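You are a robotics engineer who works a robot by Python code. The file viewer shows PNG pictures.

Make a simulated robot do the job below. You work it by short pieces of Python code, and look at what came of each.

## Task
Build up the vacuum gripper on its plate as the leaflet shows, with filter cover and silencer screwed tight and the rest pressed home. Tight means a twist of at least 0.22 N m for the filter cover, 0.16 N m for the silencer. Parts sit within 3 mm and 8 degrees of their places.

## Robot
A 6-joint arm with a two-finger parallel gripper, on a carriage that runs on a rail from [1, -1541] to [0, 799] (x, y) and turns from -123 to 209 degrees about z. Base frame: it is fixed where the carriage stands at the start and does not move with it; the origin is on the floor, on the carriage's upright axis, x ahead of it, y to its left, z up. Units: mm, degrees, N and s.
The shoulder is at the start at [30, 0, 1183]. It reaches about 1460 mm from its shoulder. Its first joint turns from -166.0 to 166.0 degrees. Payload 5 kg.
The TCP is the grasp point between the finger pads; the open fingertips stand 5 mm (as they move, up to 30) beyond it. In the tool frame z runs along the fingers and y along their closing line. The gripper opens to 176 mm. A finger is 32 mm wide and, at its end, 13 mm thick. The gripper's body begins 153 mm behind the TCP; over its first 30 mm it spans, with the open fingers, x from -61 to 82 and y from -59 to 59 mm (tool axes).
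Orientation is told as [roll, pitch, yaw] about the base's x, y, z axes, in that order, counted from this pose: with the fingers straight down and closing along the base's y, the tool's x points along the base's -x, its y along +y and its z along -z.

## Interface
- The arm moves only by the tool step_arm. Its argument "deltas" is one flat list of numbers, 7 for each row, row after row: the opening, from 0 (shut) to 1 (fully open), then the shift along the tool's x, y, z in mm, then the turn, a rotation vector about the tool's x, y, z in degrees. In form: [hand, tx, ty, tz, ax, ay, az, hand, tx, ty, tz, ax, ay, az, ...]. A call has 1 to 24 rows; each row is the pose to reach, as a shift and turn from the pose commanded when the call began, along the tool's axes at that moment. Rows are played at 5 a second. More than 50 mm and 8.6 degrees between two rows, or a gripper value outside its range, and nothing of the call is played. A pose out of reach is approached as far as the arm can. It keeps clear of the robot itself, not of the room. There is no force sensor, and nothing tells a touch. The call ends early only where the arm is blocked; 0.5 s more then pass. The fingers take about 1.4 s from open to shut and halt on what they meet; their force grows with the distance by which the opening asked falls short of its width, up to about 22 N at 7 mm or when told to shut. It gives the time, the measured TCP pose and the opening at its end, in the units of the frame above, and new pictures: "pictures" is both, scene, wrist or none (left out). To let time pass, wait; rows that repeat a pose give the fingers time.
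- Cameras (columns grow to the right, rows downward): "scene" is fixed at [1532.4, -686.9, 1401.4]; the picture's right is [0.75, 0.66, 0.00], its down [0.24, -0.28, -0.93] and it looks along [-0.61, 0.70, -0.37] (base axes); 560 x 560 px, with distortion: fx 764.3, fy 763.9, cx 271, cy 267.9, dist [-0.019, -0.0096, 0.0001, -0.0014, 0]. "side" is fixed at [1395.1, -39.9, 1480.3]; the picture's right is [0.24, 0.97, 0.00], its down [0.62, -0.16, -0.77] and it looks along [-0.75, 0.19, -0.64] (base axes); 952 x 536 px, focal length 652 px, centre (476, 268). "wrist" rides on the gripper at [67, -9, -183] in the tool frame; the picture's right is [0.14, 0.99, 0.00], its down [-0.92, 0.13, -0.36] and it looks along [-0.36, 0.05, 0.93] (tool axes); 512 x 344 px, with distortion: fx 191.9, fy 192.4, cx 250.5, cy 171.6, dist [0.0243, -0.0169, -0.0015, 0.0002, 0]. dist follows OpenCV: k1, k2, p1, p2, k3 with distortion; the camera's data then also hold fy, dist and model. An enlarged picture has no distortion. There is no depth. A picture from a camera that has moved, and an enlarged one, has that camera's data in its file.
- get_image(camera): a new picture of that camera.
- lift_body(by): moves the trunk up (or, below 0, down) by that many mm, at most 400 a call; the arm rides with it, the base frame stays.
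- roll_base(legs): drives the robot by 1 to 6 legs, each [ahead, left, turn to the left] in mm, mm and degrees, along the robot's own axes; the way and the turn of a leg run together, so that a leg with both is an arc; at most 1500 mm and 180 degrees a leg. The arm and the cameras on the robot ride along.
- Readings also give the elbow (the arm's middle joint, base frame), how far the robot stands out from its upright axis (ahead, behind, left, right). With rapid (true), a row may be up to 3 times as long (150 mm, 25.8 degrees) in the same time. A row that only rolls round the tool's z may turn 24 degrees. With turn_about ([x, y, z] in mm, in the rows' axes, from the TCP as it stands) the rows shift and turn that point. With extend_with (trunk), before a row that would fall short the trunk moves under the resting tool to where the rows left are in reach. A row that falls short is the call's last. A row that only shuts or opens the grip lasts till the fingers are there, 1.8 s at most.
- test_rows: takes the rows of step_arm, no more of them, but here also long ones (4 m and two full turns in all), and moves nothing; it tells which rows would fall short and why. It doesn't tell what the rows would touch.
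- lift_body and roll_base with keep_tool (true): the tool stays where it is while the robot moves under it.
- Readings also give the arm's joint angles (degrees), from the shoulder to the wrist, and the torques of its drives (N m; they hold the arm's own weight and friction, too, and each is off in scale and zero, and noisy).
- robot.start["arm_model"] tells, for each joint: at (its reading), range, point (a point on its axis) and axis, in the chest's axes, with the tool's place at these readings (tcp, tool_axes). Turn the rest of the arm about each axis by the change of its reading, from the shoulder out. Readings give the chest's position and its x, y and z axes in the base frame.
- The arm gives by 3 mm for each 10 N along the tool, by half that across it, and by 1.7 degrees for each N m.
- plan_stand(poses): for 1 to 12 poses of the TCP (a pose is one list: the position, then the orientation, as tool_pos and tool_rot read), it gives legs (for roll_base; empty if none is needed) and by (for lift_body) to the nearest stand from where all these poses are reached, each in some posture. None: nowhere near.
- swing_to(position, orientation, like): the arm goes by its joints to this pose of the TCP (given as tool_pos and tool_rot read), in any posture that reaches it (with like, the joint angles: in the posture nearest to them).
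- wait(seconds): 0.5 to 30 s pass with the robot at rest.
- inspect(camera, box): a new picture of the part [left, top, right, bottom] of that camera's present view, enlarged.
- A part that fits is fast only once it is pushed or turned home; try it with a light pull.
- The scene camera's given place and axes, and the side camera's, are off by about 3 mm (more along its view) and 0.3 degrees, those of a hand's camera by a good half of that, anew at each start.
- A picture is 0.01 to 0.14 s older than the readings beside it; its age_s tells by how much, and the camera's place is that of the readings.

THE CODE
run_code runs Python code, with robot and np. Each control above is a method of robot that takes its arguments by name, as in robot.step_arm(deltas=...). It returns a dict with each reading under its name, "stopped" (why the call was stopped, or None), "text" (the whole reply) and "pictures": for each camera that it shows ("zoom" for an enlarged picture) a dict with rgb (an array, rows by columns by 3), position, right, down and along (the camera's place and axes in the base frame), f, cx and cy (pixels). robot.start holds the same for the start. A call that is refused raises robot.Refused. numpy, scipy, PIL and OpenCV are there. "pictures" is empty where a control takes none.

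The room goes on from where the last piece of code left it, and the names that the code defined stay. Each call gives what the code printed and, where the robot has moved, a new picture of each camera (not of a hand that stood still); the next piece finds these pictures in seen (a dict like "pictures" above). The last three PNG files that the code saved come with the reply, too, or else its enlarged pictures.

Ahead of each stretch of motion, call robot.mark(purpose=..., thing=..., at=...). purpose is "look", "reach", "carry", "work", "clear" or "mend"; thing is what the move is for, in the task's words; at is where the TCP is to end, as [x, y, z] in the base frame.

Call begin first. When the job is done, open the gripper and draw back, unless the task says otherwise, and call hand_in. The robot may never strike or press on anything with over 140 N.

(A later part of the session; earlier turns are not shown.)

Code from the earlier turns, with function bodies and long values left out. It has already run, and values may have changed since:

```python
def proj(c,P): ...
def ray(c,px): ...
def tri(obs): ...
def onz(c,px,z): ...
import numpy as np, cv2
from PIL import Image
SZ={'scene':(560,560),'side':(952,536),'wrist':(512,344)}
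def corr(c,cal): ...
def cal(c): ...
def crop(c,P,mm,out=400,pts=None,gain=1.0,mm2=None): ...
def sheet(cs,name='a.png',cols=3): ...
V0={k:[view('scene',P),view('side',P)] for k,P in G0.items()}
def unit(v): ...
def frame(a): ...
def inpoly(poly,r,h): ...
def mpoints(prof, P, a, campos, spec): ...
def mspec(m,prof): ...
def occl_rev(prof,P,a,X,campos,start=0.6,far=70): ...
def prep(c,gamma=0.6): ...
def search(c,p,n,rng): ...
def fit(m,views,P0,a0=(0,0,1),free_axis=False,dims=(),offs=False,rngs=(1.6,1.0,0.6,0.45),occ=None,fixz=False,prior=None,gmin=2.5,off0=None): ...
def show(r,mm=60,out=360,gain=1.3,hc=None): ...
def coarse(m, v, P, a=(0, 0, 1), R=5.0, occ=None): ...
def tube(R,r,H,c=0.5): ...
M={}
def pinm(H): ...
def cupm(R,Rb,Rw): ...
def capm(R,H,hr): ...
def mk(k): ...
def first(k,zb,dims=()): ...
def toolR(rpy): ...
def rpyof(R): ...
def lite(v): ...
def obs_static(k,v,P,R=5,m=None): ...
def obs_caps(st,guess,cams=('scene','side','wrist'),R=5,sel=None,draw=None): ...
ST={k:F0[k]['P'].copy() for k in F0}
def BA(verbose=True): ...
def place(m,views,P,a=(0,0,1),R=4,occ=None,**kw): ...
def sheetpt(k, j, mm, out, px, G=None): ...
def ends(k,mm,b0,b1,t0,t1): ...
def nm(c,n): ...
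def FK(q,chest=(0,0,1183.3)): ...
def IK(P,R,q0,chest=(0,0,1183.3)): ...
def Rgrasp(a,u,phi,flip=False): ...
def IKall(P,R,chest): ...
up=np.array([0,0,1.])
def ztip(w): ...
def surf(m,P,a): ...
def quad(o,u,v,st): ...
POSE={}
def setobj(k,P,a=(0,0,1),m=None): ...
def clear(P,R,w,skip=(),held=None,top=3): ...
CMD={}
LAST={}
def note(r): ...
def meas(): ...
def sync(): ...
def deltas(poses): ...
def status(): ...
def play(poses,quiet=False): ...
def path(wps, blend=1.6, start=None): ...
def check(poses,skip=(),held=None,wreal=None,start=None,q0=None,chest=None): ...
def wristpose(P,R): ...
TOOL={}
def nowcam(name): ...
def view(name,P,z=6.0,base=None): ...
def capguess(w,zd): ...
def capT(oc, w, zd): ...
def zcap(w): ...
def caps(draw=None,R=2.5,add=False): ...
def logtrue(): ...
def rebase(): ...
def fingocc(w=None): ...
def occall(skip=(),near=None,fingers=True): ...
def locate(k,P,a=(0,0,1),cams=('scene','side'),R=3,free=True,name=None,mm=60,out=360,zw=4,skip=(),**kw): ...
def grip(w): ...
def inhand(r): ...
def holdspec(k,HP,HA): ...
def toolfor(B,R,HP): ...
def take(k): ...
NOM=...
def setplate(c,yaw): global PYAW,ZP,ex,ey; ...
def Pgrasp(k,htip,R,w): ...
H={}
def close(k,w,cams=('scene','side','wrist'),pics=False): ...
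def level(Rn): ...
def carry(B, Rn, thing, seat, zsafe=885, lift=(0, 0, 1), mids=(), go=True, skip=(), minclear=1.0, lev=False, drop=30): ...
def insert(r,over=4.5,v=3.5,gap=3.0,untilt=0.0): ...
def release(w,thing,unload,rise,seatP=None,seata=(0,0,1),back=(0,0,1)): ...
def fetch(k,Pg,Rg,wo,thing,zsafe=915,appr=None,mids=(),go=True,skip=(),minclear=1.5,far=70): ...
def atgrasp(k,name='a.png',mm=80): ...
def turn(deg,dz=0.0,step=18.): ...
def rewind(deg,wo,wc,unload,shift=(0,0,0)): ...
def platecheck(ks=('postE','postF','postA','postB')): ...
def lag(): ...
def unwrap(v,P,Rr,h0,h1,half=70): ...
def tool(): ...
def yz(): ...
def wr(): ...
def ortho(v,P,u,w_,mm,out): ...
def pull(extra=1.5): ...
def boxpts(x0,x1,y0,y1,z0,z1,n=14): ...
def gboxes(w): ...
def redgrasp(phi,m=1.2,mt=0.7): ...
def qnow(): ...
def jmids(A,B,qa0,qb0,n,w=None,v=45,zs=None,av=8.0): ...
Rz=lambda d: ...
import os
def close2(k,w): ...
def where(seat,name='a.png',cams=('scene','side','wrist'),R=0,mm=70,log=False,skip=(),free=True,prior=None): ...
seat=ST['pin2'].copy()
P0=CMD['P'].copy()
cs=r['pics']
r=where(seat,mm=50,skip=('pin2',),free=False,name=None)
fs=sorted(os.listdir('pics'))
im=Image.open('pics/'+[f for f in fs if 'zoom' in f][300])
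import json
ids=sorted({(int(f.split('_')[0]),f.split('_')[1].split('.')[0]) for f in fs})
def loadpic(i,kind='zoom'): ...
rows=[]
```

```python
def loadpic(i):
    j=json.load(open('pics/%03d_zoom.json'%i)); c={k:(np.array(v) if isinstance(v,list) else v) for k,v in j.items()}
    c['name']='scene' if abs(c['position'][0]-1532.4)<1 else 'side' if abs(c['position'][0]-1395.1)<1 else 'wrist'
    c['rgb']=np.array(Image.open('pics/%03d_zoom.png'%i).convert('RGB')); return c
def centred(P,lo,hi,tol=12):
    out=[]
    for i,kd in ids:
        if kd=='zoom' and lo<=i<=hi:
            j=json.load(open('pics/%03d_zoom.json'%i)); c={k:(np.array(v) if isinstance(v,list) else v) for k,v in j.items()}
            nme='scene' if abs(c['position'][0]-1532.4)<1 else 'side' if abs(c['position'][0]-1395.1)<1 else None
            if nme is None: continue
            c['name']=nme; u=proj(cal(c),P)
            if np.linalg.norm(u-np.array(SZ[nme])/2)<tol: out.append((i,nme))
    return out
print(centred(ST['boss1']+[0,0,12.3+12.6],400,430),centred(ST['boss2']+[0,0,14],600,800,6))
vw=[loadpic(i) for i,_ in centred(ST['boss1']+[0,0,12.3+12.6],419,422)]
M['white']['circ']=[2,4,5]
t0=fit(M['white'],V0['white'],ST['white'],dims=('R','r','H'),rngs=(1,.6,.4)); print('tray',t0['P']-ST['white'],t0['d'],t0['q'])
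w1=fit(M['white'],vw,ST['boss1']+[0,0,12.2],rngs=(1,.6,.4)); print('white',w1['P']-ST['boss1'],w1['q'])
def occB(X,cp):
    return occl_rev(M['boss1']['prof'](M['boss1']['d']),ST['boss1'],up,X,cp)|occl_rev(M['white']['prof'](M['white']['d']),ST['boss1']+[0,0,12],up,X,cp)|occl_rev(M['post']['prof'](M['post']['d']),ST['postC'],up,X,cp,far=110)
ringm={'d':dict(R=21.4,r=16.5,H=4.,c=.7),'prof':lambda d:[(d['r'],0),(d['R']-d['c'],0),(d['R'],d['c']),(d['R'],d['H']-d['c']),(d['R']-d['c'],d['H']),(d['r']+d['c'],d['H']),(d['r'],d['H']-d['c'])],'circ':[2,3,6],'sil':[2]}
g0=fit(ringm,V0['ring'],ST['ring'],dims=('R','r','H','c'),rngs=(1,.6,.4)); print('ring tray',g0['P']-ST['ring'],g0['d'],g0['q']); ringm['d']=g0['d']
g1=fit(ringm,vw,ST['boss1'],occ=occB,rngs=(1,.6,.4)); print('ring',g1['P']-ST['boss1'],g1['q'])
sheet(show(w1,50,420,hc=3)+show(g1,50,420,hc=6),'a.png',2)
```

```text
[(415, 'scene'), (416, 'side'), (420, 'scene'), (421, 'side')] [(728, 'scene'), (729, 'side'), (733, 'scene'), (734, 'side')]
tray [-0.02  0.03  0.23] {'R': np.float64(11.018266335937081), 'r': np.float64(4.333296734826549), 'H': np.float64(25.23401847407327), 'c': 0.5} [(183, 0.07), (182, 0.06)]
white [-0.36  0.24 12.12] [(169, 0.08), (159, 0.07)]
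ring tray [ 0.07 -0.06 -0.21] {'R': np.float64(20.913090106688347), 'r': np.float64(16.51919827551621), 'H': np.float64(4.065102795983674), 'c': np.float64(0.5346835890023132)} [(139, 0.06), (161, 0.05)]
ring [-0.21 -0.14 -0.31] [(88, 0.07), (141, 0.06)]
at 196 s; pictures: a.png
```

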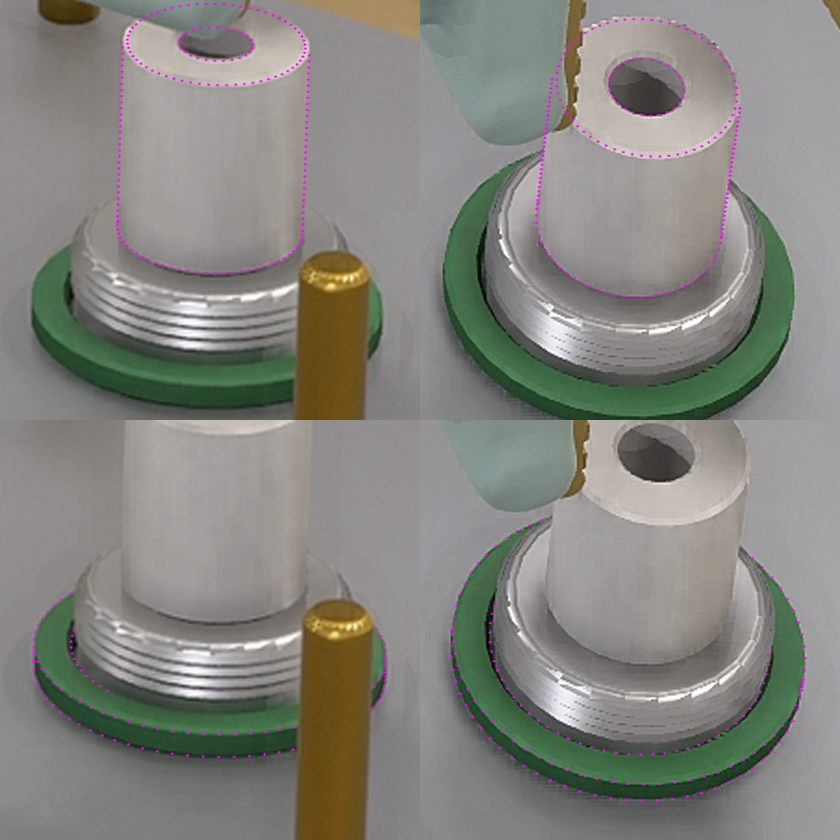

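```python
vb=[loadpic(733),loadpic(734)]
occN=lambda X,cp: occl_rev(M['boss2']['prof'](M['boss2']['d']),ST['boss2'],up,X,cp)
t0=fit(M['brass'],V0['brass'],ST['brass'],rngs=(1,.6,.4)); print('tray',t0['P']-ST['brass'],t0['q'])
n1=fit(M['brass'],vb,ST['boss2'],occ=occN,rngs=(1,.6,.4)); print('nozzle',n1['P']-ST['boss2'],n1['q']); sheet(show(n1,40,420),'b.png')
release(26,'red cap',-2.2,22,seatP=seat)
r=locate('red1',seat,R=0,free=False,skip=('pin2',)); print(r['P']-seat)
for k in ('sp1','sp2','sp3','sp4','sp5'):
    r=locate(k,POSE[k][0],R=1,free=False); print(r['P']-POSE[k][0])
    print(k,[(y,)+clear(Pgrasp(k,20,toolR([0,0,y]),16),toolR([0,0,y]),26,skip=(k,'tray','table'),top=1)[0][:2] for y in range(-90,90,15)])
```

```text
tray [ 0.    0.03 -0.1 ] [(138, 0.09), (140, 0.04)]
nozzle [ 0.23  0.01 -0.12] [(92, 0.08), (100, 0.1)]
t 197.6 pos [1045.3  225.6  853.1] rot [0.2, 0.1, -17.8] w 26.0 | off cmd [-0.32  0.34 -0.49] [0.22 0.03 0.2 ] | q [-20.7, 79.0, 0.0, 38.1, 0.2, 62.9, 38.4] tq [-0.15, -91.53, -6.65, -21.0, 0.3, 0.59, 0.75] stopped: None
red1 at [1045.42  225.08  799.19] tilt [-0.  0.] [(97, 0.05), (133, 0.08)]
[-0.09  0.03  0.  ]
sp1 at [587.89 180.18 761.08] tilt [0. 0.] [(185, 0.07), (182, 0.06)]
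[ 0.06 -0.06  0.1 ]
sp1 [(-90, 12.2, 'peg9'), (-75, 10.9, 'peg9'), (-60, 10.8, 'sp2'), (-45, 11.3, 'peg9'), (-30, 11.2, 'peg9'), (-15, 10.9, 'peg9'), (0, 11.2, 'peg9'), (15, 13.4, 'peg9'), (30, 16.0, 'peg9'), (45, 17.0, 'sp2'), (60, 11.3, 'sp2'), (75, 11.9, 'sp2')]
sp2 at [642.88 182.22 761.04] tilt [-0. -0.] [(182, 0.06), (181, 0.06)]
[-0.02 -0.03  0.07]
sp2 [(-90, 11.6, 'peg10'), (-75, 11.7, 'peg10'), (-60, 10.7, 'sp1'), (-45, 12.7, 'peg10'), (-30, 6.6, 'blue2'), (-15, 2.0, 'blue2'), (0, 2.1, 'blue2'), (15, 4.0, 'blue2'), (30, 3.0, 'blue2'), (45, 1.8, 'blue2'), (60, 4.4, 'blue2'), (75, 11.9, 'blue2')]
sp3 at [701.87 244.21 761.09] tilt [0. 0.] [(187, 0.07), (182, 0.07)]
[ 0.11 -0.07  0.11]
sp3 [(-90, 24.1, 'peg11'), (-75, 21.7, 'peg10'), (-60, 22.2, 'peg10'), (-45, 24.9, 'peg10'), (-30, 24.9, 'peg10'), (-15, 22.2, 'peg10'), (0, 20.7, 'peg11'), (15, 21.0, 'peg11'), (30, 23.6, 'peg11'), (45, 23.8, 'peg11'), (60, 21.3, 'peg11'), (75, 20.5, 'peg11')]
sp4 at [620.69 318.15 760.94] tilt [0. 0.] [(185, 0.05), (183, 0.05)]
[-0.08  0.04 -0.04]
sp4 [(-90, 9.0, 'sp5'), (-75, 8.2, 'sp5'), (-60, 5.5, 'sp5'), (-45, 10.0, 'sp5'), (-30, 13.5, 'peg8'), (-15, 13.8, 'peg8'), (0, 12.7, 'peg8'), (15, 11.7, 'peg8'), (30, 14.7, 'peg8'), (45, 13.7, 'sp5'), (60, 6.7, 'sp5'), (75, 6.6, 'sp5')]
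sp5 at [570.85 315.04 761.01] tilt [0. 0.] [(186, 0.04), (181, 0.04)]
[-0.03 -0.01  0.03]
sp5 [(-90, 9.2, 'sp4'), (-75, 8.2, 'sp4'), (-60, 5.6, 'sp4'), (-45, 9.8, 'sp4'), (-30, 12.8, 'or1'), (-15, 13.2, 'or1'), (0, 13.5, 'peg6'), (15, 17.1, 'peg6'), (30, 20.9, 'sp4'), (45, 13.6, 'sp4'), (60, 6.7, 'sp4'), (75, 6.6, 'sp4')]
at 198 s; pictures: scene, wrist, side, b.png
```

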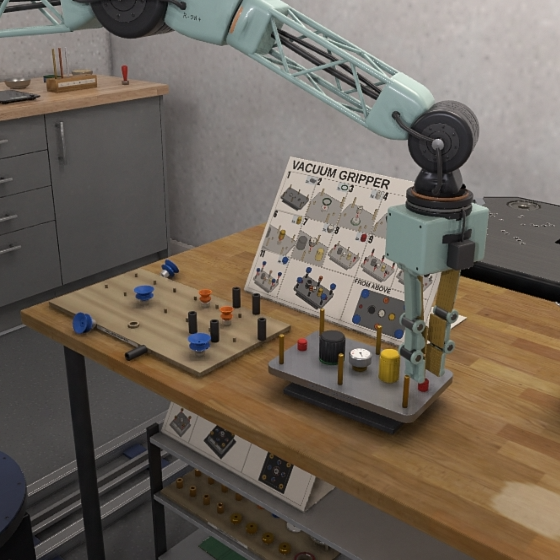

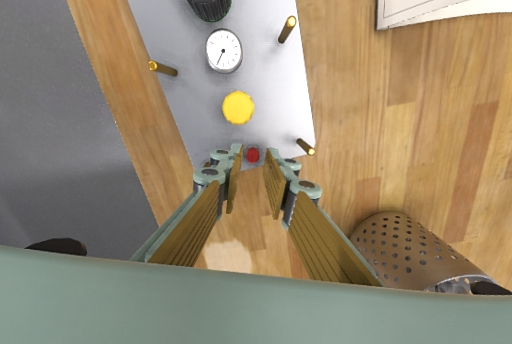

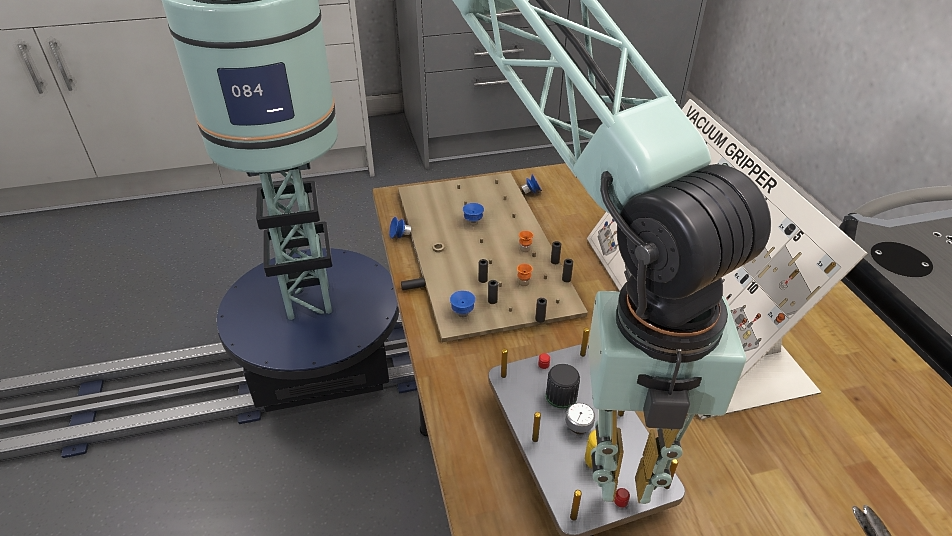

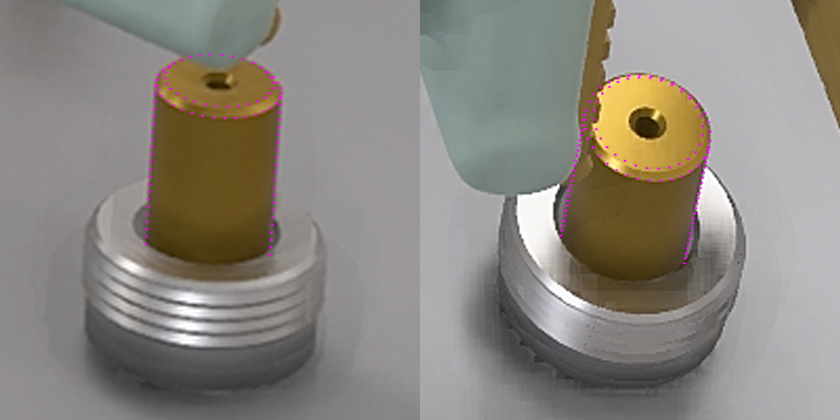

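```python
rebase()
def getpart(k,yaw,htip,wpart,wo,wc,thing,zsafe=915,skip=()):
    Rg=toolR([0,0,yaw]); Pg=Pgrasp(k,htip,Rg,wpart); fetch(k,Pg,Rg,wo,thing,zsafe=zsafe,skip=skip)
    P,R=caps(); logtrue(); p=R.T@(POSE[k][0]-P); print('part in tool',p); assert abs(p[0])<2.5 and abs(p[1])<1.8
    close2(k,wc); assert abs(LAST['grip_width']-wpart)<2.5
getpart('sp3',-18,22,16,26,5,'spacer',zsafe=900,skip=('red1',))
seat=ST['postF'].copy()
carry(seat+[0,0,55],toolR([0,0,-20]),'spacer',seat,drop=25,zsafe=870)
r=where(seat,log=True,mm=70)
```

```text
rebase [-0.04 -0.07 -0.1   0.03 -0.01 -0.02] left [-0.27 -0.07  0.17]
15 rows; q min [-31.  54.  39.  -0.  20.  39.] max [-21.  78. 102.   0.  63.  49.] step [ 1.  5. 10.  0.  6.  2.]  
  clear [(17.1, 'postF', 'finger', 0), (17.2, 'postE', 'finger', 0), (19.7, 'yellow', 'finger', 1), (21.4, 'pin2', 'finger', 0), (21.9, 'tray', 'finger', 14)]
t 200.8 pos [701.7 244.5 811.4] rot [0.1, 0.2, -17.8] w 26.0 | off cmd [-0.06  0.21 -0.76] [0.16 0.16 0.2 ] | q [-30.9, 59.4, 0.0, 100.8, 0.6, 19.9, 48.1] tq [-1.24, -73.05, -5.45, -10.09, 0.26, 0.45, 0.85] stopped: None
caps [4, 4, 4] err 0.04 tool [701.76 243.64 811.69] [  0.08   0.17 -17.79] -read [ 0.06 -0.86  0.29] -cmd [ 0.01 -0.65 -0.48] [0.13 0.14 0.21] w 26.15 zd -15.82
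part in tool [ 0.05  0.55 50.71]
t 202.0 pos [701.7 244.6 811.6] rot [0.1, 0.2, -17.8] w 15.7 | off cmd [-0.06  0.31 -0.56] [0.16 0.16 0.2 ] | q [-30.9, 59.4, 0.0, 100.8, 0.6, 19.8, 48.1] tq [-0.6, -72.69, -7.11, -10.42, 0.26, 0.5, 0.84] stopped: None
caps [4, 4, 4] err 0.04 tool [701.9  243.84 811.97] [  0.13   0.1  -17.79] -read [ 0.2  -0.76  0.37] -cmd [ 0.14 -0.44 -0.19] [0.16 0.06 0.21] w 15.13 zd -16.63
held [ 0.17  0.   51.  ] [0.0018, 0.0, -1.0]
15 rows; q min [-31.  53.  31.  -0.  21.  44.] max [-24.  79. 102.   0.  70.  49.] step [ 1.  5. 10.  0.  6.  1.]  
  clear [(4.1, 'postF', 'held', 14), (9.3, 'tray', 'held', 0), (21.0, 'table', 'held', 0), (33.3, 'peg11', 'finger', 0), (34.0, 'peg10', 'finger', 0)]
t 205.5 pos [1040.3  284.4  905. ] rot [0.0, 0.1, -19.8] w 15.7 | off cmd [-0.1  -0.36 -0.19] [0.03 0.09 0.2 ] | q [-23.7, 79.2, 0.0, 30.8, 0.2, 70.1, 43.4] tq [-1.18, -91.9, -6.19, -23.13, 0.41, 0.67, 0.66] stopped: None
caps [4, 4, 4] err 0.04 tool [1040.11  284.43  906.06] [  0.01   0.14 -19.75] -read [-0.19  0.03  1.06] -cmd [-0.29 -0.33  0.86] [0.06 0.13 0.25] w 15.09 zd -16.65
sp3 at [1039.87  284.55  855.17] tilt [ 0.29 -0.02] [(91, 0.05), (74, 0.04), (79, 0.07)]
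in hand [ 0.13  0.02 50.89] [-0.0023, 0.0015, -1.0]
from seat [-0.36 -0.27 55.98] by hand [-0.41 -0.27 55.87]
at 206 s; pictures: scene, wrist, side, a.png
```

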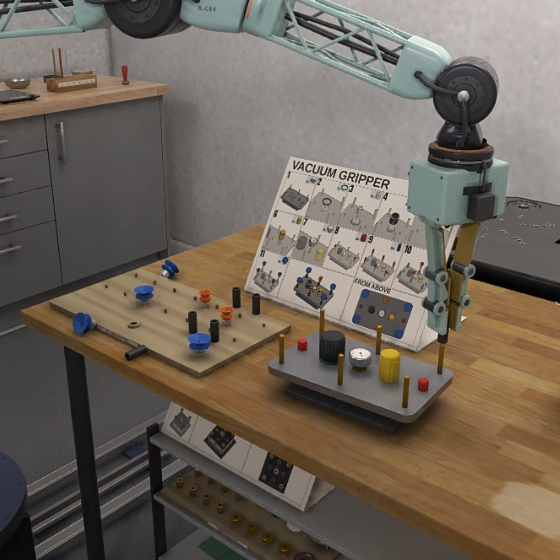

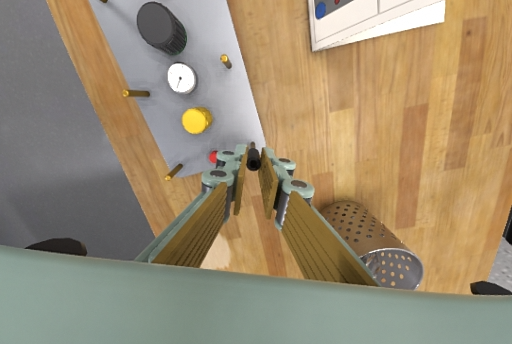

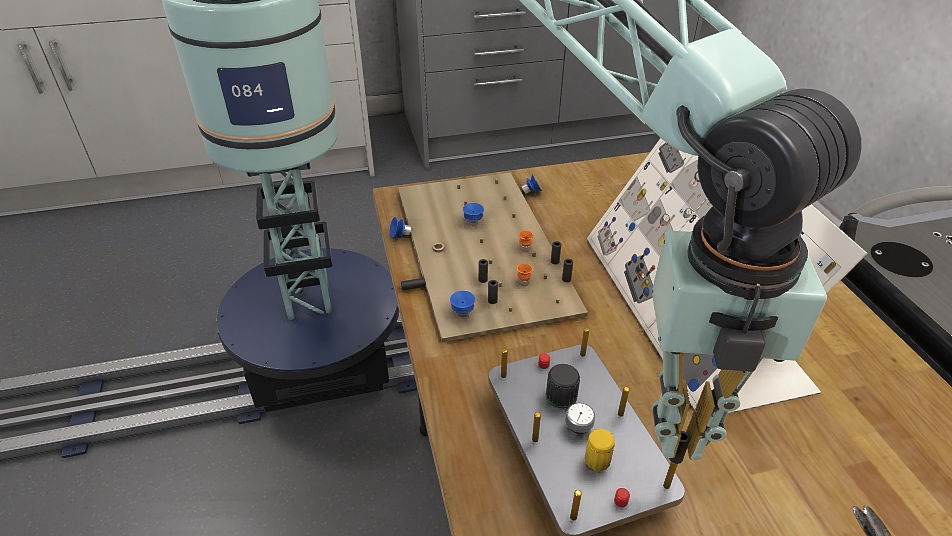

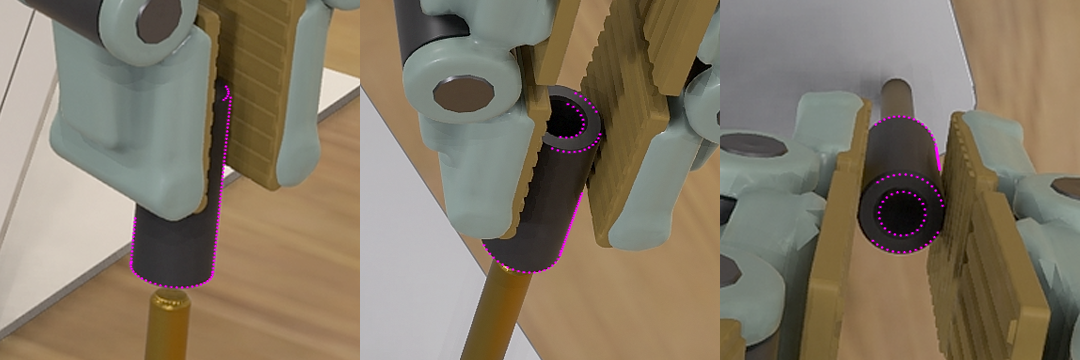

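```python
def slide(r,over=7.5,gap=4):
    d=-r['d3']; P0=CMD['P']; dxy=np.r_[d[:2],0]
    ps=path([(P0+dxy+[0,0,-gap*0.6],None,None,2.5),(P0+dxy+[0,0,-gap-6],None,None,3.5),(P0+dxy+[0,0,d[2]+4],None,None,9),(P0+dxy+[0,0,d[2]-over],None,None,3.5)],blend=1.0); play(ps)
slide(r,over=8); r=where(seat,skip=('postF',),name=None); cs=r['pics']
robot.mark(purpose='work',thing='spacer',at=np.round(TOOL['P'],1).tolist())
pull(1.8); r=where(seat,skip=('postF',),name=None); sheet(cs+r['pics'],'a.png')
```

```text
t 208.3 pos [1039.8  284.8  850. ] rot [0.0, 0.0, -19.8] w 15.7 | off cmd [-0.96 -0.23  8.78] [0.  0.  0.2] | q [-23.7, 83.2, 0.0, 28.3, 0.2, 68.6, 43.4] tq [-1.35, -73.27, -7.46, -16.6, 0.29, -0.54, 0.72] stopped: None
caps [4, 4, 4] err 0.04 tool [1040.01  284.53  850.  ] [  0.03   0.11 -19.76] -read [ 0.21 -0.27 -0.  ] -cmd [-0.75 -0.5   8.78] [0.06 0.1  0.24] w 15.08 zd -16.62
sp3 at [1039.82  284.54  799.03] tilt [-0.24  0.91] [(89, 0.06), (71, 0.06), (79, 0.17)]
in hand [ 0.09 -0.08 50.97] [0.0112, 0.014, -0.9998]
from seat [-0.42 -0.28 -0.16] by hand [-0.47 -0.18 -0.19]
t 209.2 pos [1039.8  284.9  851.8] rot [0.0, 0.1, -19.8] w 15.7 | off cmd [-0.96 -0.13  0.  ] [0.03 0.09 0.2 ] | q [-23.7, 82.8, 0.0, 29.0, 0.2, 68.3, 43.4] tq [-0.67, -90.47, -7.2, -22.27, 0.4, 0.42, 0.75] stopped: None
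caps [4, 4, 4] err 0.04 tool [1040.14  284.66  851.83] [  0.07   0.1  -19.78] -read [ 0.34 -0.24  0.03] -cmd [-0.62 -0.36  0.03] [0.1  0.07 0.22] w 15.10 zd -16.61
tool rose by 1.831414849390626
caps [4, 4, 4] err 0.04 tool [1040.14  284.66  851.82] [  0.06   0.1  -19.78] -read [ 0.34 -0.24  0.02] -cmd [-0.62 -0.36  0.02] [0.09 0.07 0.22] w 15.10 zd -16.62
sp3 at [1039.92  284.69  800.93] tilt [-0.32  0.79] [(88, 0.07), (70, 0.06), (86, 0.14)]
in hand [ 0.13 -0.1  50.89] [0.0116, 0.0123, -0.9999]
from seat [-0.31 -0.13  1.74] by hand [-0.32 -0.01  1.63]
at 209 s; pictures: scene, wrist, side, a.png
```

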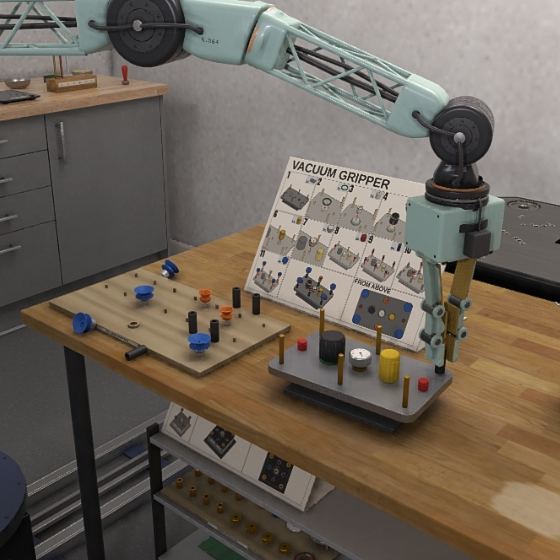

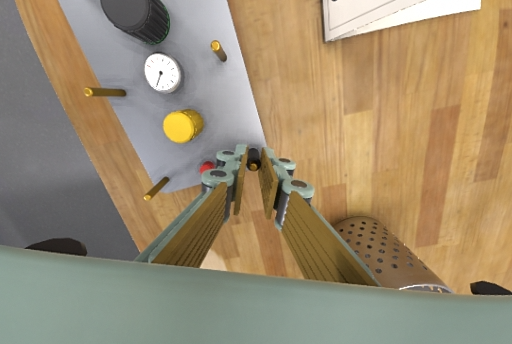

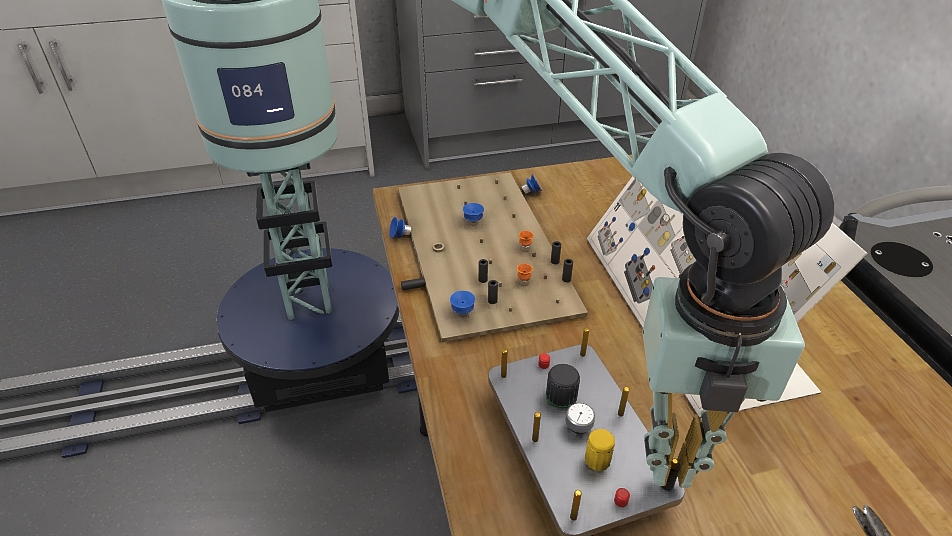

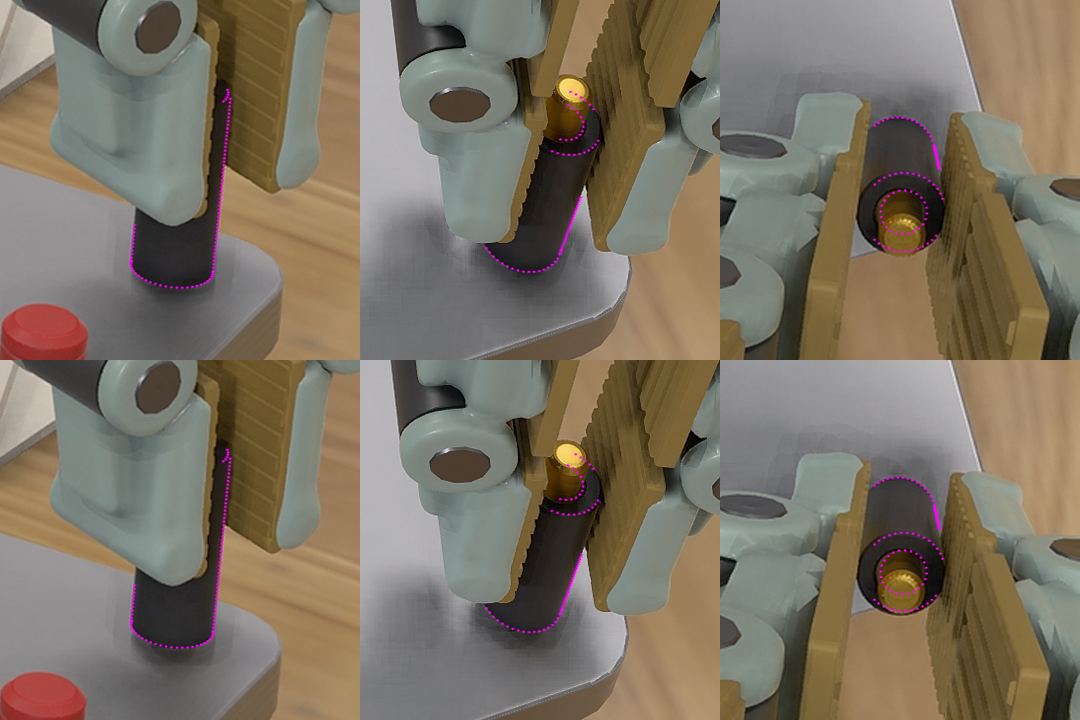

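```python
def rel_sp(seat,unload):
    release(26,'spacer',unload,38,seatP=seat)
    r=locate(H['k'],seat,R=0,free=False,skip=tuple(NOM)); print('seated',r['P']-seat)
rel_sp(seat,-2.3)
getpart('sp4',-15,22,16,26,5,'spacer',zsafe=915)
seat=ST['postD'].copy()
carry(seat+[0,0.3,55],toolR([0,0,-15]),'spacer',seat,drop=25,zsafe=875)
r=where(seat,log=True,mm=70)
```

```text
t 211.0 pos [1039.9  285.5  887.6] rot [0.1, 0.0, -19.8] w 25.9 | off cmd [-0.86  0.47  0.1 ] [ 0.09 -0.03  0.2 ] | q [-23.7, 80.3, 0.0, 30.5, 0.2, 69.2, 43.4] tq [-2.02, -91.64, -6.95, -21.1, 0.3, 0.31, 0.85] stopped: None
sp3 at [1040.09  285.03  799.19] tilt [-0.  0.] [(176, 0.06), (159, 0.1)]
seated [-0.15  0.22  0.  ]
16 rows; q min [-39.  53.  31.  -0.  17.  44.] max [-24.  80. 105.   0.  69.  54.] step [ 2.  5. 12.  0.  7.  1.]  
  clear [(15.4, 'peg8', 'finger', 15), (16.4, 'postF', 'finger', 0), (21.9, 'tray', 'finger', 15), (23.6, 'sp5', 'finger', 13), (24.4, 'sp3', 'finger', 0)]
t 214.4 pos [620.9 319.3 812.7] rot [0.0, 0.0, -15.2] w 25.9 | off cmd [0.12 1.19 0.54] [ 0.   0.  -0.2] | q [-39.0, 58.5, 0.0, 104.3, 0.0, 17.2, 54.1] tq [-1.42, -71.14, -6.32, -8.35, 0.61, 0.51, 0.63] stopped: None
caps [4, 4, 4] err 0.05 tool [620.47 318.62 812.4 ] [  0.01  -0.04 -15.08] -read [-0.43 -0.68 -0.3 ] -cmd [-0.3   0.51  0.24] [ 0.   -0.04 -0.08] w 26.07 zd -15.82
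part in tool [-0.39 -0.42 51.43]
t 215.2 pos [620.9 319.3 812.8] rot [0.0, 0.0, -15.2] w 15.7 | off cmd [0.12 1.19 0.64] [ 0.   0.  -0.2] | q [-39.0, 58.5, 0.0, 104.3, 0.0, 17.2, 54.1] tq [-0.86, -70.73, -7.08, -9.3, 0.34, 0.27, 0.83] stopped: None
caps [4, 4, 4] err 0.03 tool [620.57 318.63 812.52] [  0.01  -0.06 -15.13] -read [-0.33 -0.67 -0.28] -cmd [-0.21  0.53  0.36] [-0.   -0.06 -0.13] w 15.32 zd -16.62
held [-0.29  0.   51.55] [-0.0011, 0.0, -1.0]
14 rows; q min [-39.  51.  64.  -0.  18.  41.] max [-26.  66. 105.   0.  51.  54.] step [2. 3. 6. 0. 4. 2.]  
  clear [(4.1, 'postD', 'held', 13), (9.1, 'tray', 'held', 0), (20.8, 'table', 'held', 0), (23.6, 'sp5', 'finger', 0), (25.9, 'peg8', 'held', 0)]
t 218.6 pos [931.  275.7 906.7] rot [0.0, -0.1, -15.1] w 15.7 | off cmd [0.62 0.17 0.96] [-0.03 -0.1  -0.1 ] | q [-25.8, 65.6, 0.0, 64.3, 0.0, 50.0, 40.8] tq [-0.74, -85.26, -5.38, -17.98, 0.34, 0.36, 0.5] stopped: None
caps [4, 4, 4] err 0.03 tool [930.57 275.62 906.24] [ -0.02  -0.08 -15.06] -read [-0.43 -0.08 -0.46] -cmd [0.18 0.09 0.5 ] [-0.04 -0.07 -0.06] w 15.32 zd -16.59
sp4 at [930.79 275.35 854.76] tilt [0.49 0.37] [(97, 0.08), (87, 0.1), (79, 0.06)]
in hand [-0.21 -0.18 51.48] [-0.0079, 0.008, -0.9999]
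from seat [ 0.12  0.2  55.57] by hand [ 0.24  0.35 55.5 ]
at 219 s; pictures: scene, wrist, side, a.png
```

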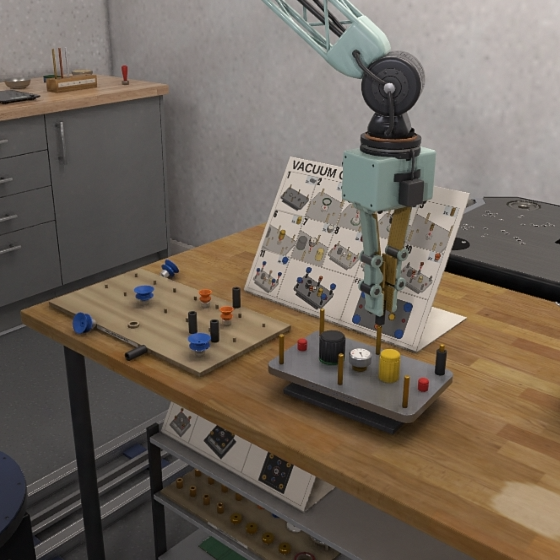

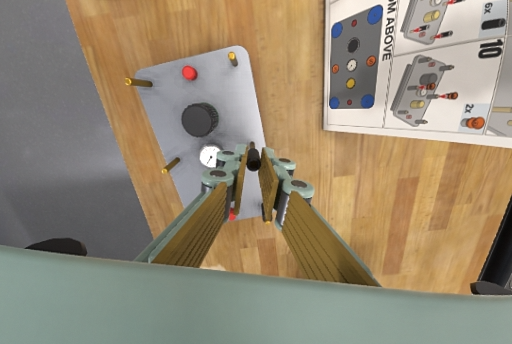

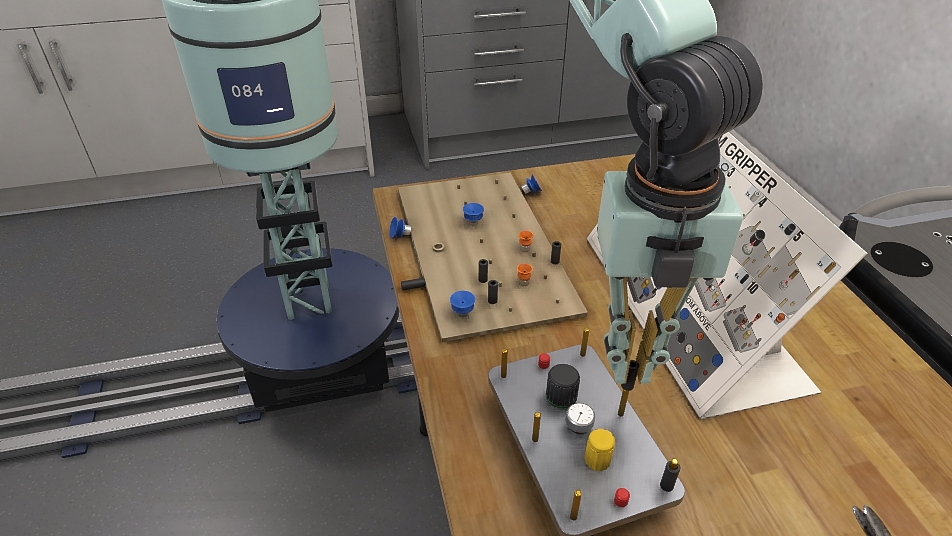

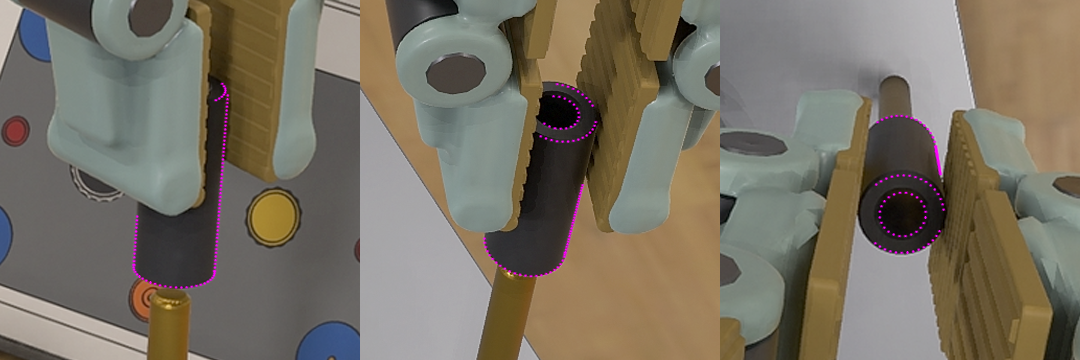

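```python
def seat_sp(r,seat,post):
    assert np.linalg.norm(r['d3'][:2])<2.0 and r['a'][2]>0.9995
    c=clear(CMD['P']-[0,0,r['d3'][2]],CMD['R'],26,skip=(post,'plate'),top=2); print('end clear',c); assert c[0][0]>2
    slide(r,over=5.5); P,R=caps(); h=(P+R@H['p']-seat)[2]; print('height by hand',h); assert abs(h)<0.9
    rel_sp(seat,P[2]-CMD['P'][2]-0.3)
seat_sp(r,seat,'postD')
getpart('sp5',-12,22,16,26,5,'spacer',zsafe=915)
seat=ST['postB'].copy()
carry(seat+[0,0.3,55],toolR([0,0,-12]),'spacer',seat,drop=25,zsafe=870)
r=where(seat,log=True,mm=70)
```

```text
end clear [(12.2, 'gauge', 'finger'), (19.5, 'cover', 'finger')]
t 221.1 pos [930.7 275.3 850.6] rot [0.1, 0.0, -15.1] w 15.7 | off cmd [ 0.44 -0.03  5.93] [ 0.1  -0.03 -0.1 ] | q [-25.7, 69.2, 0.0, 63.4, 0.1, 47.3, 40.7] tq [-0.52, -76.06, -5.35, -16.61, 0.44, -0.18, 0.7] stopped: None
caps [4, 4, 4] err 0.03 tool [930.23 274.84 850.56] [  0.05  -0.01 -15.09] -read [-0.47 -0.46 -0.04] -cmd [-0.03 -0.5   5.89] [ 0.05 -0.03 -0.09] w 15.31 zd -16.60
height by hand -0.17886078300819008
t 222.9 pos [930.6 274.  888.6] rot [0.1, -0.1, -15.2] w 25.8 | off cmd [ 0.34 -1.33  0.34] [ 0.07 -0.12 -0.2 ] | q [-25.7, 66.6, 0.0, 64.5, 0.0, 48.8, 40.8] tq [-0.62, -82.83, -6.6, -18.96, 0.37, 0.36, 0.69] stopped: None
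sp4 at [930.48 274.67 799.16] tilt [-0.  0.] [(167, 0.06), (170, 0.1)]
seated [-0.18 -0.49 -0.04]
15 rows; q min [-41.  51.  64.  -0.  13.  41.] max [-26.  66. 111.   0.  49.  53.] step [2. 3. 7. 0. 4. 2.]  
  clear [(14.3, 'or1', 'finger', 14), (15.0, 'peg6', 'finger', 14), (16.8, 'postD', 'finger', 0), (21.9, 'tray', 'finger', 14), (25.0, 'sp4', 'finger', 0)]
t 226.2 pos [571.6 313.9 811.8] rot [0.1, 0.0, -12.1] w 25.8 | off cmd [ 0.72 -1.15 -0.36] [ 0.1  -0.02 -0.1 ] | q [-41.2, 57.2, 0.0, 110.0, 0.2, 12.7, 53.1] tq [-1.1, -67.24, -5.97, -7.77, 0.37, 0.41, 0.53] stopped: None
caps [4, 4, 4] err 0.03 tool [571.06 314.7  812.53] [  0.1   -0.02 -12.12] -read [-0.54  0.8   0.73] -cmd [ 0.18 -0.35  0.37] [ 0.1  -0.04 -0.12] w 26.30 zd -15.84
part in tool [ 0.26  0.21 51.56]
t 226.8 pos [571.2 314.  811.5] rot [0.2, -0.1, -12.1] w 16.0 | off cmd [ 0.32 -1.05 -0.66] [ 0.17 -0.14 -0.1 ] | q [-41.2, 57.2, 0.0, 110.0, 0.3, 12.6, 53.1] tq [-1.68, -67.93, -7.33, -7.18, 0.41, 0.47, 0.94] stopped: None
caps [4, 4, 4] err 0.03 tool [570.66 314.64 812.14] [  0.14  -0.08 -12.12] -read [-0.54  0.64  0.64] -cmd [-0.22 -0.4  -0.02] [ 0.12 -0.11 -0.12] w 15.38 zd -16.66
held [-0.06  0.   51.17] [-0.0015, 0.0, -1.0]
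13 rows; q min [-41.  49.  84.  -0.  14.  40.] max [-28.  58. 111.   0.  38.  53.] step [2. 2. 5. 0. 4. 2.]  
  clear [(4.1, 'postB', 'held', 12), (9.1, 'tray', 'held', 0), (20.8, 'table', 'held', 0), (21.5, 'or1', 'finger', 0), (25.8, 'peg6', 'finger', 0)]
t 230.0 pos [821.5 266.5 904.9] rot [0.1, 0.0, -12.0] w 16.0 | off cmd [ 0.47  0.69 -0.46] [ 0.1  -0.02 -0.  ] | q [-28.2, 58.2, 0.0, 84.2, 0.1, 37.5, 40.2] tq [-1.44, -77.1, -7.42, -16.47, 0.44, 0.48, 0.84] stopped: None
caps [4, 4, 4] err 0.04 tool [821.49 265.46 905.07] [  0.03  -0.02 -12.1 ] -read [-0.01 -1.04  0.17] -cmd [ 0.46 -0.34 -0.3 ] [ 0.02 -0.03 -0.1 ] w 15.33 zd -16.66
sp5 at [821.45 265.44 853.87] tilt [-0.21  0.48] [(92, 0.08), (94, 0.06), (82, 0.11)]
in hand [ 0.05 -0.05 51.2 ] [0.0049, 0.0079, -1.0]
from seat [ 0.37 -0.05 54.68] by hand [ 0.48 -0.02 54.7 ]
at 230 s; pictures: scene, wrist, side, a.png
```

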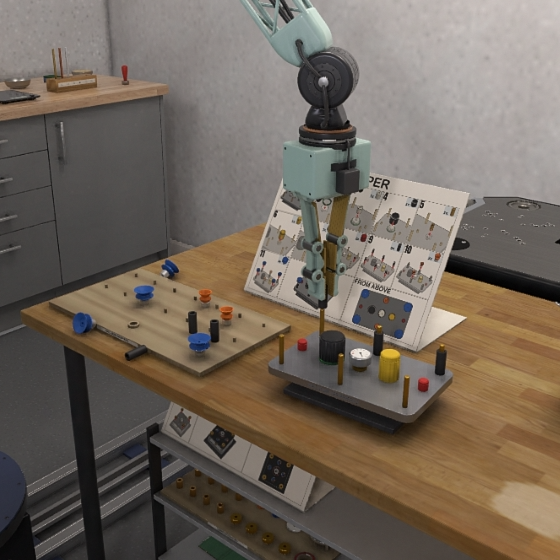

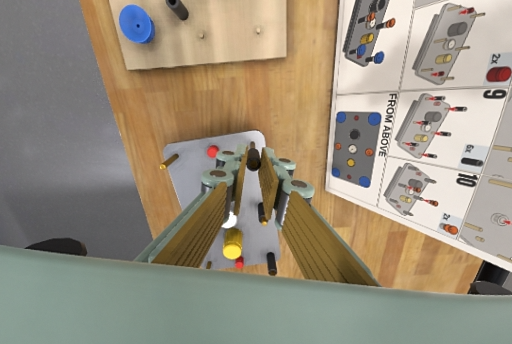

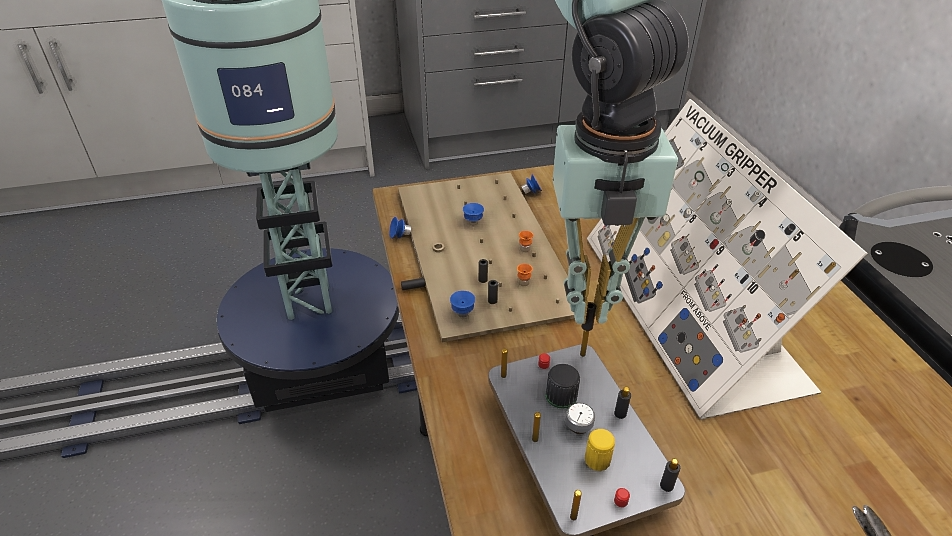

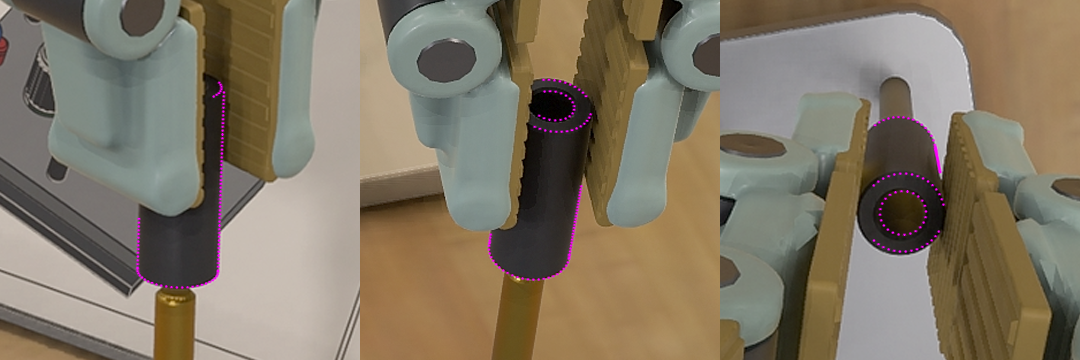

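```python
seat_sp(r,seat,'postB')
getpart('sp1',-15,22,16,26,5,'spacer',zsafe=910)
seat=ST['postC'].copy()
carry(seat+[0,0.3,55],toolR([0,0,-10]),'spacer',seat,drop=25,zsafe=872)
r=where(seat,log=True,mm=70)
```

```text
end clear [(24.9, 'red2', 'finger'), (30.4, 'pin1', 'finger')]
t 232.7 pos [820.5 266.  850.1] rot [0.0, 0.4, -12.2] w 16.0 | off cmd [-0.16  0.14  4.92] [ 0.08  0.39 -0.2 ] | q [-28.2, 62.1, 0.0, 83.2, 0.2, 35.0, 40.1] tq [-1.21, -69.36, -5.78, -12.02, 0.09, -0.65, 0.81] stopped: None
caps [4, 4, 4] err 0.05 tool [821.03 265.92 849.96] [ -0.01   0.25 -12.17] -read [ 0.53 -0.08 -0.14] -cmd [0.36 0.06 4.78] [ 0.04  0.25 -0.17] w 15.30 zd -16.68
height by hand -0.4012132592664557
t 234.6 pos [820.8 266.2 887.9] rot [0.2, -0.2, -12.0] w 26.0 | off cmd [0.14 0.34 0.24] [ 0.15 -0.24  0.  ] | q [-28.2, 59.3, 0.0, 84.4, 0.1, 36.1, 40.2] tq [-0.46, -76.02, -6.68, -16.03, 0.5, 0.27, 0.58] stopped: None
sp5 at [821.01 265.71 799.47] tilt [-0.  0.] [(153, 0.05), (164, 0.09)]
seated [-0.08  0.21  0.28]
12 rows; q min [-31.  49.  85.  -0.   6.  40.] max [-28.  59. 120.  -0.  36.  46.] step [1. 3. 7. 0. 5. 1.]  
  clear [(12.9, 'peg9', 'finger', 11), (15.6, 'postB', 'finger', 0), (21.9, 'tray', 'finger', 11), (23.2, 'or2', 'finger', 11), (24.0, 'sp5', 'finger', 0)]
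t 237.2 pos [587.6 180.7 810.2] rot [0.1, 0.1, -15.0] w 26.0 | off cmd [-0.23  0.46 -1.96] [ 0.12  0.07 -0.  ] | q [-31.2, 55.7, 0.0, 118.6, 2.1, 5.6, 44.1] tq [-1.84, -65.74, -7.37, -4.43, 0.58, 0.37, 0.72] stopped: None
caps [4, 4, 4] err 0.03 tool [587.64 180.42 811.7 ] [  0.11   0.12 -14.97] -read [ 0.04 -0.28  1.5 ] -cmd [-0.19  0.18 -0.46] [0.14 0.09 0.03] w 26.31 zd -15.83
part in tool [-0.34 -0.22 50.72]
t 238.0 pos [587.7 180.7 810.5] rot [0.2, 0.1, -15.0] w 16.0 | off cmd [-0.13  0.46 -1.66] [ 0.22  0.04 -0.  ] | q [-31.2, 55.7, 0.0, 118.7, 2.0, 5.6, 44.2] tq [-0.84, -65.57, -5.26, -5.07, 0.41, 0.31, 0.81] stopped: None
caps [4, 4, 4] err 0.04 tool [587.7  180.56 811.95] [  0.16   0.08 -14.95] -read [-0.   -0.14  1.45] -cmd [-0.13  0.32 -0.22] [0.17 0.04 0.05] w 15.20 zd -16.68
held [-0.29  0.   50.97] [0.0014, 0.0, -1.0]
15 rows; q min [-31.  46.  72.  -0.   7.  29.] max [-19.  63. 120.   0.  46.  46.] step [2. 3. 6. 0. 5. 2.]  
  clear [(4.1, 'postC', 'held', 14), (9.6, 'tray', 'held', 0), (20.4, 'peg9', 'held', 0), (21.3, 'table', 'held', 0), (28.9, 'sp2', 'finger', 0)]
t 241.6 pos [942.3 155.9 904. ] rot [0.0, 0.2, -9.9] w 16.0 | off cmd [ 1.38 -0.07 -1.16] [0.03 0.2  0.1 ] | q [-19.0, 62.8, 0.0, 71.8, 0.1, 45.6, 28.8] tq [-1.12, -82.86, -6.43, -18.05, 0.41, 0.55, 0.67] stopped: None
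caps [4, 4, 4] err 0.04 tool [940.96 155.82 905.35] [-0.06  0.24 -9.95] -read [-1.34 -0.08  1.35] -cmd [ 0.04 -0.15  0.19] [-0.01  0.24  0.05] w 15.20 zd -16.68
sp1 at [940.93 155.62 854.4 ] tilt [0.84 0.42] [(92, 0.09), (82, 0.08), (83, 0.08)]
in hand [-0.22 -0.15 50.95] [-0.0091, 0.0088, -0.9999]
from seat [-0.27  0.   55.21] by hand [-0.18  0.14 55.19]
at 242 s; pictures: scene, wrist, side, a.png
```

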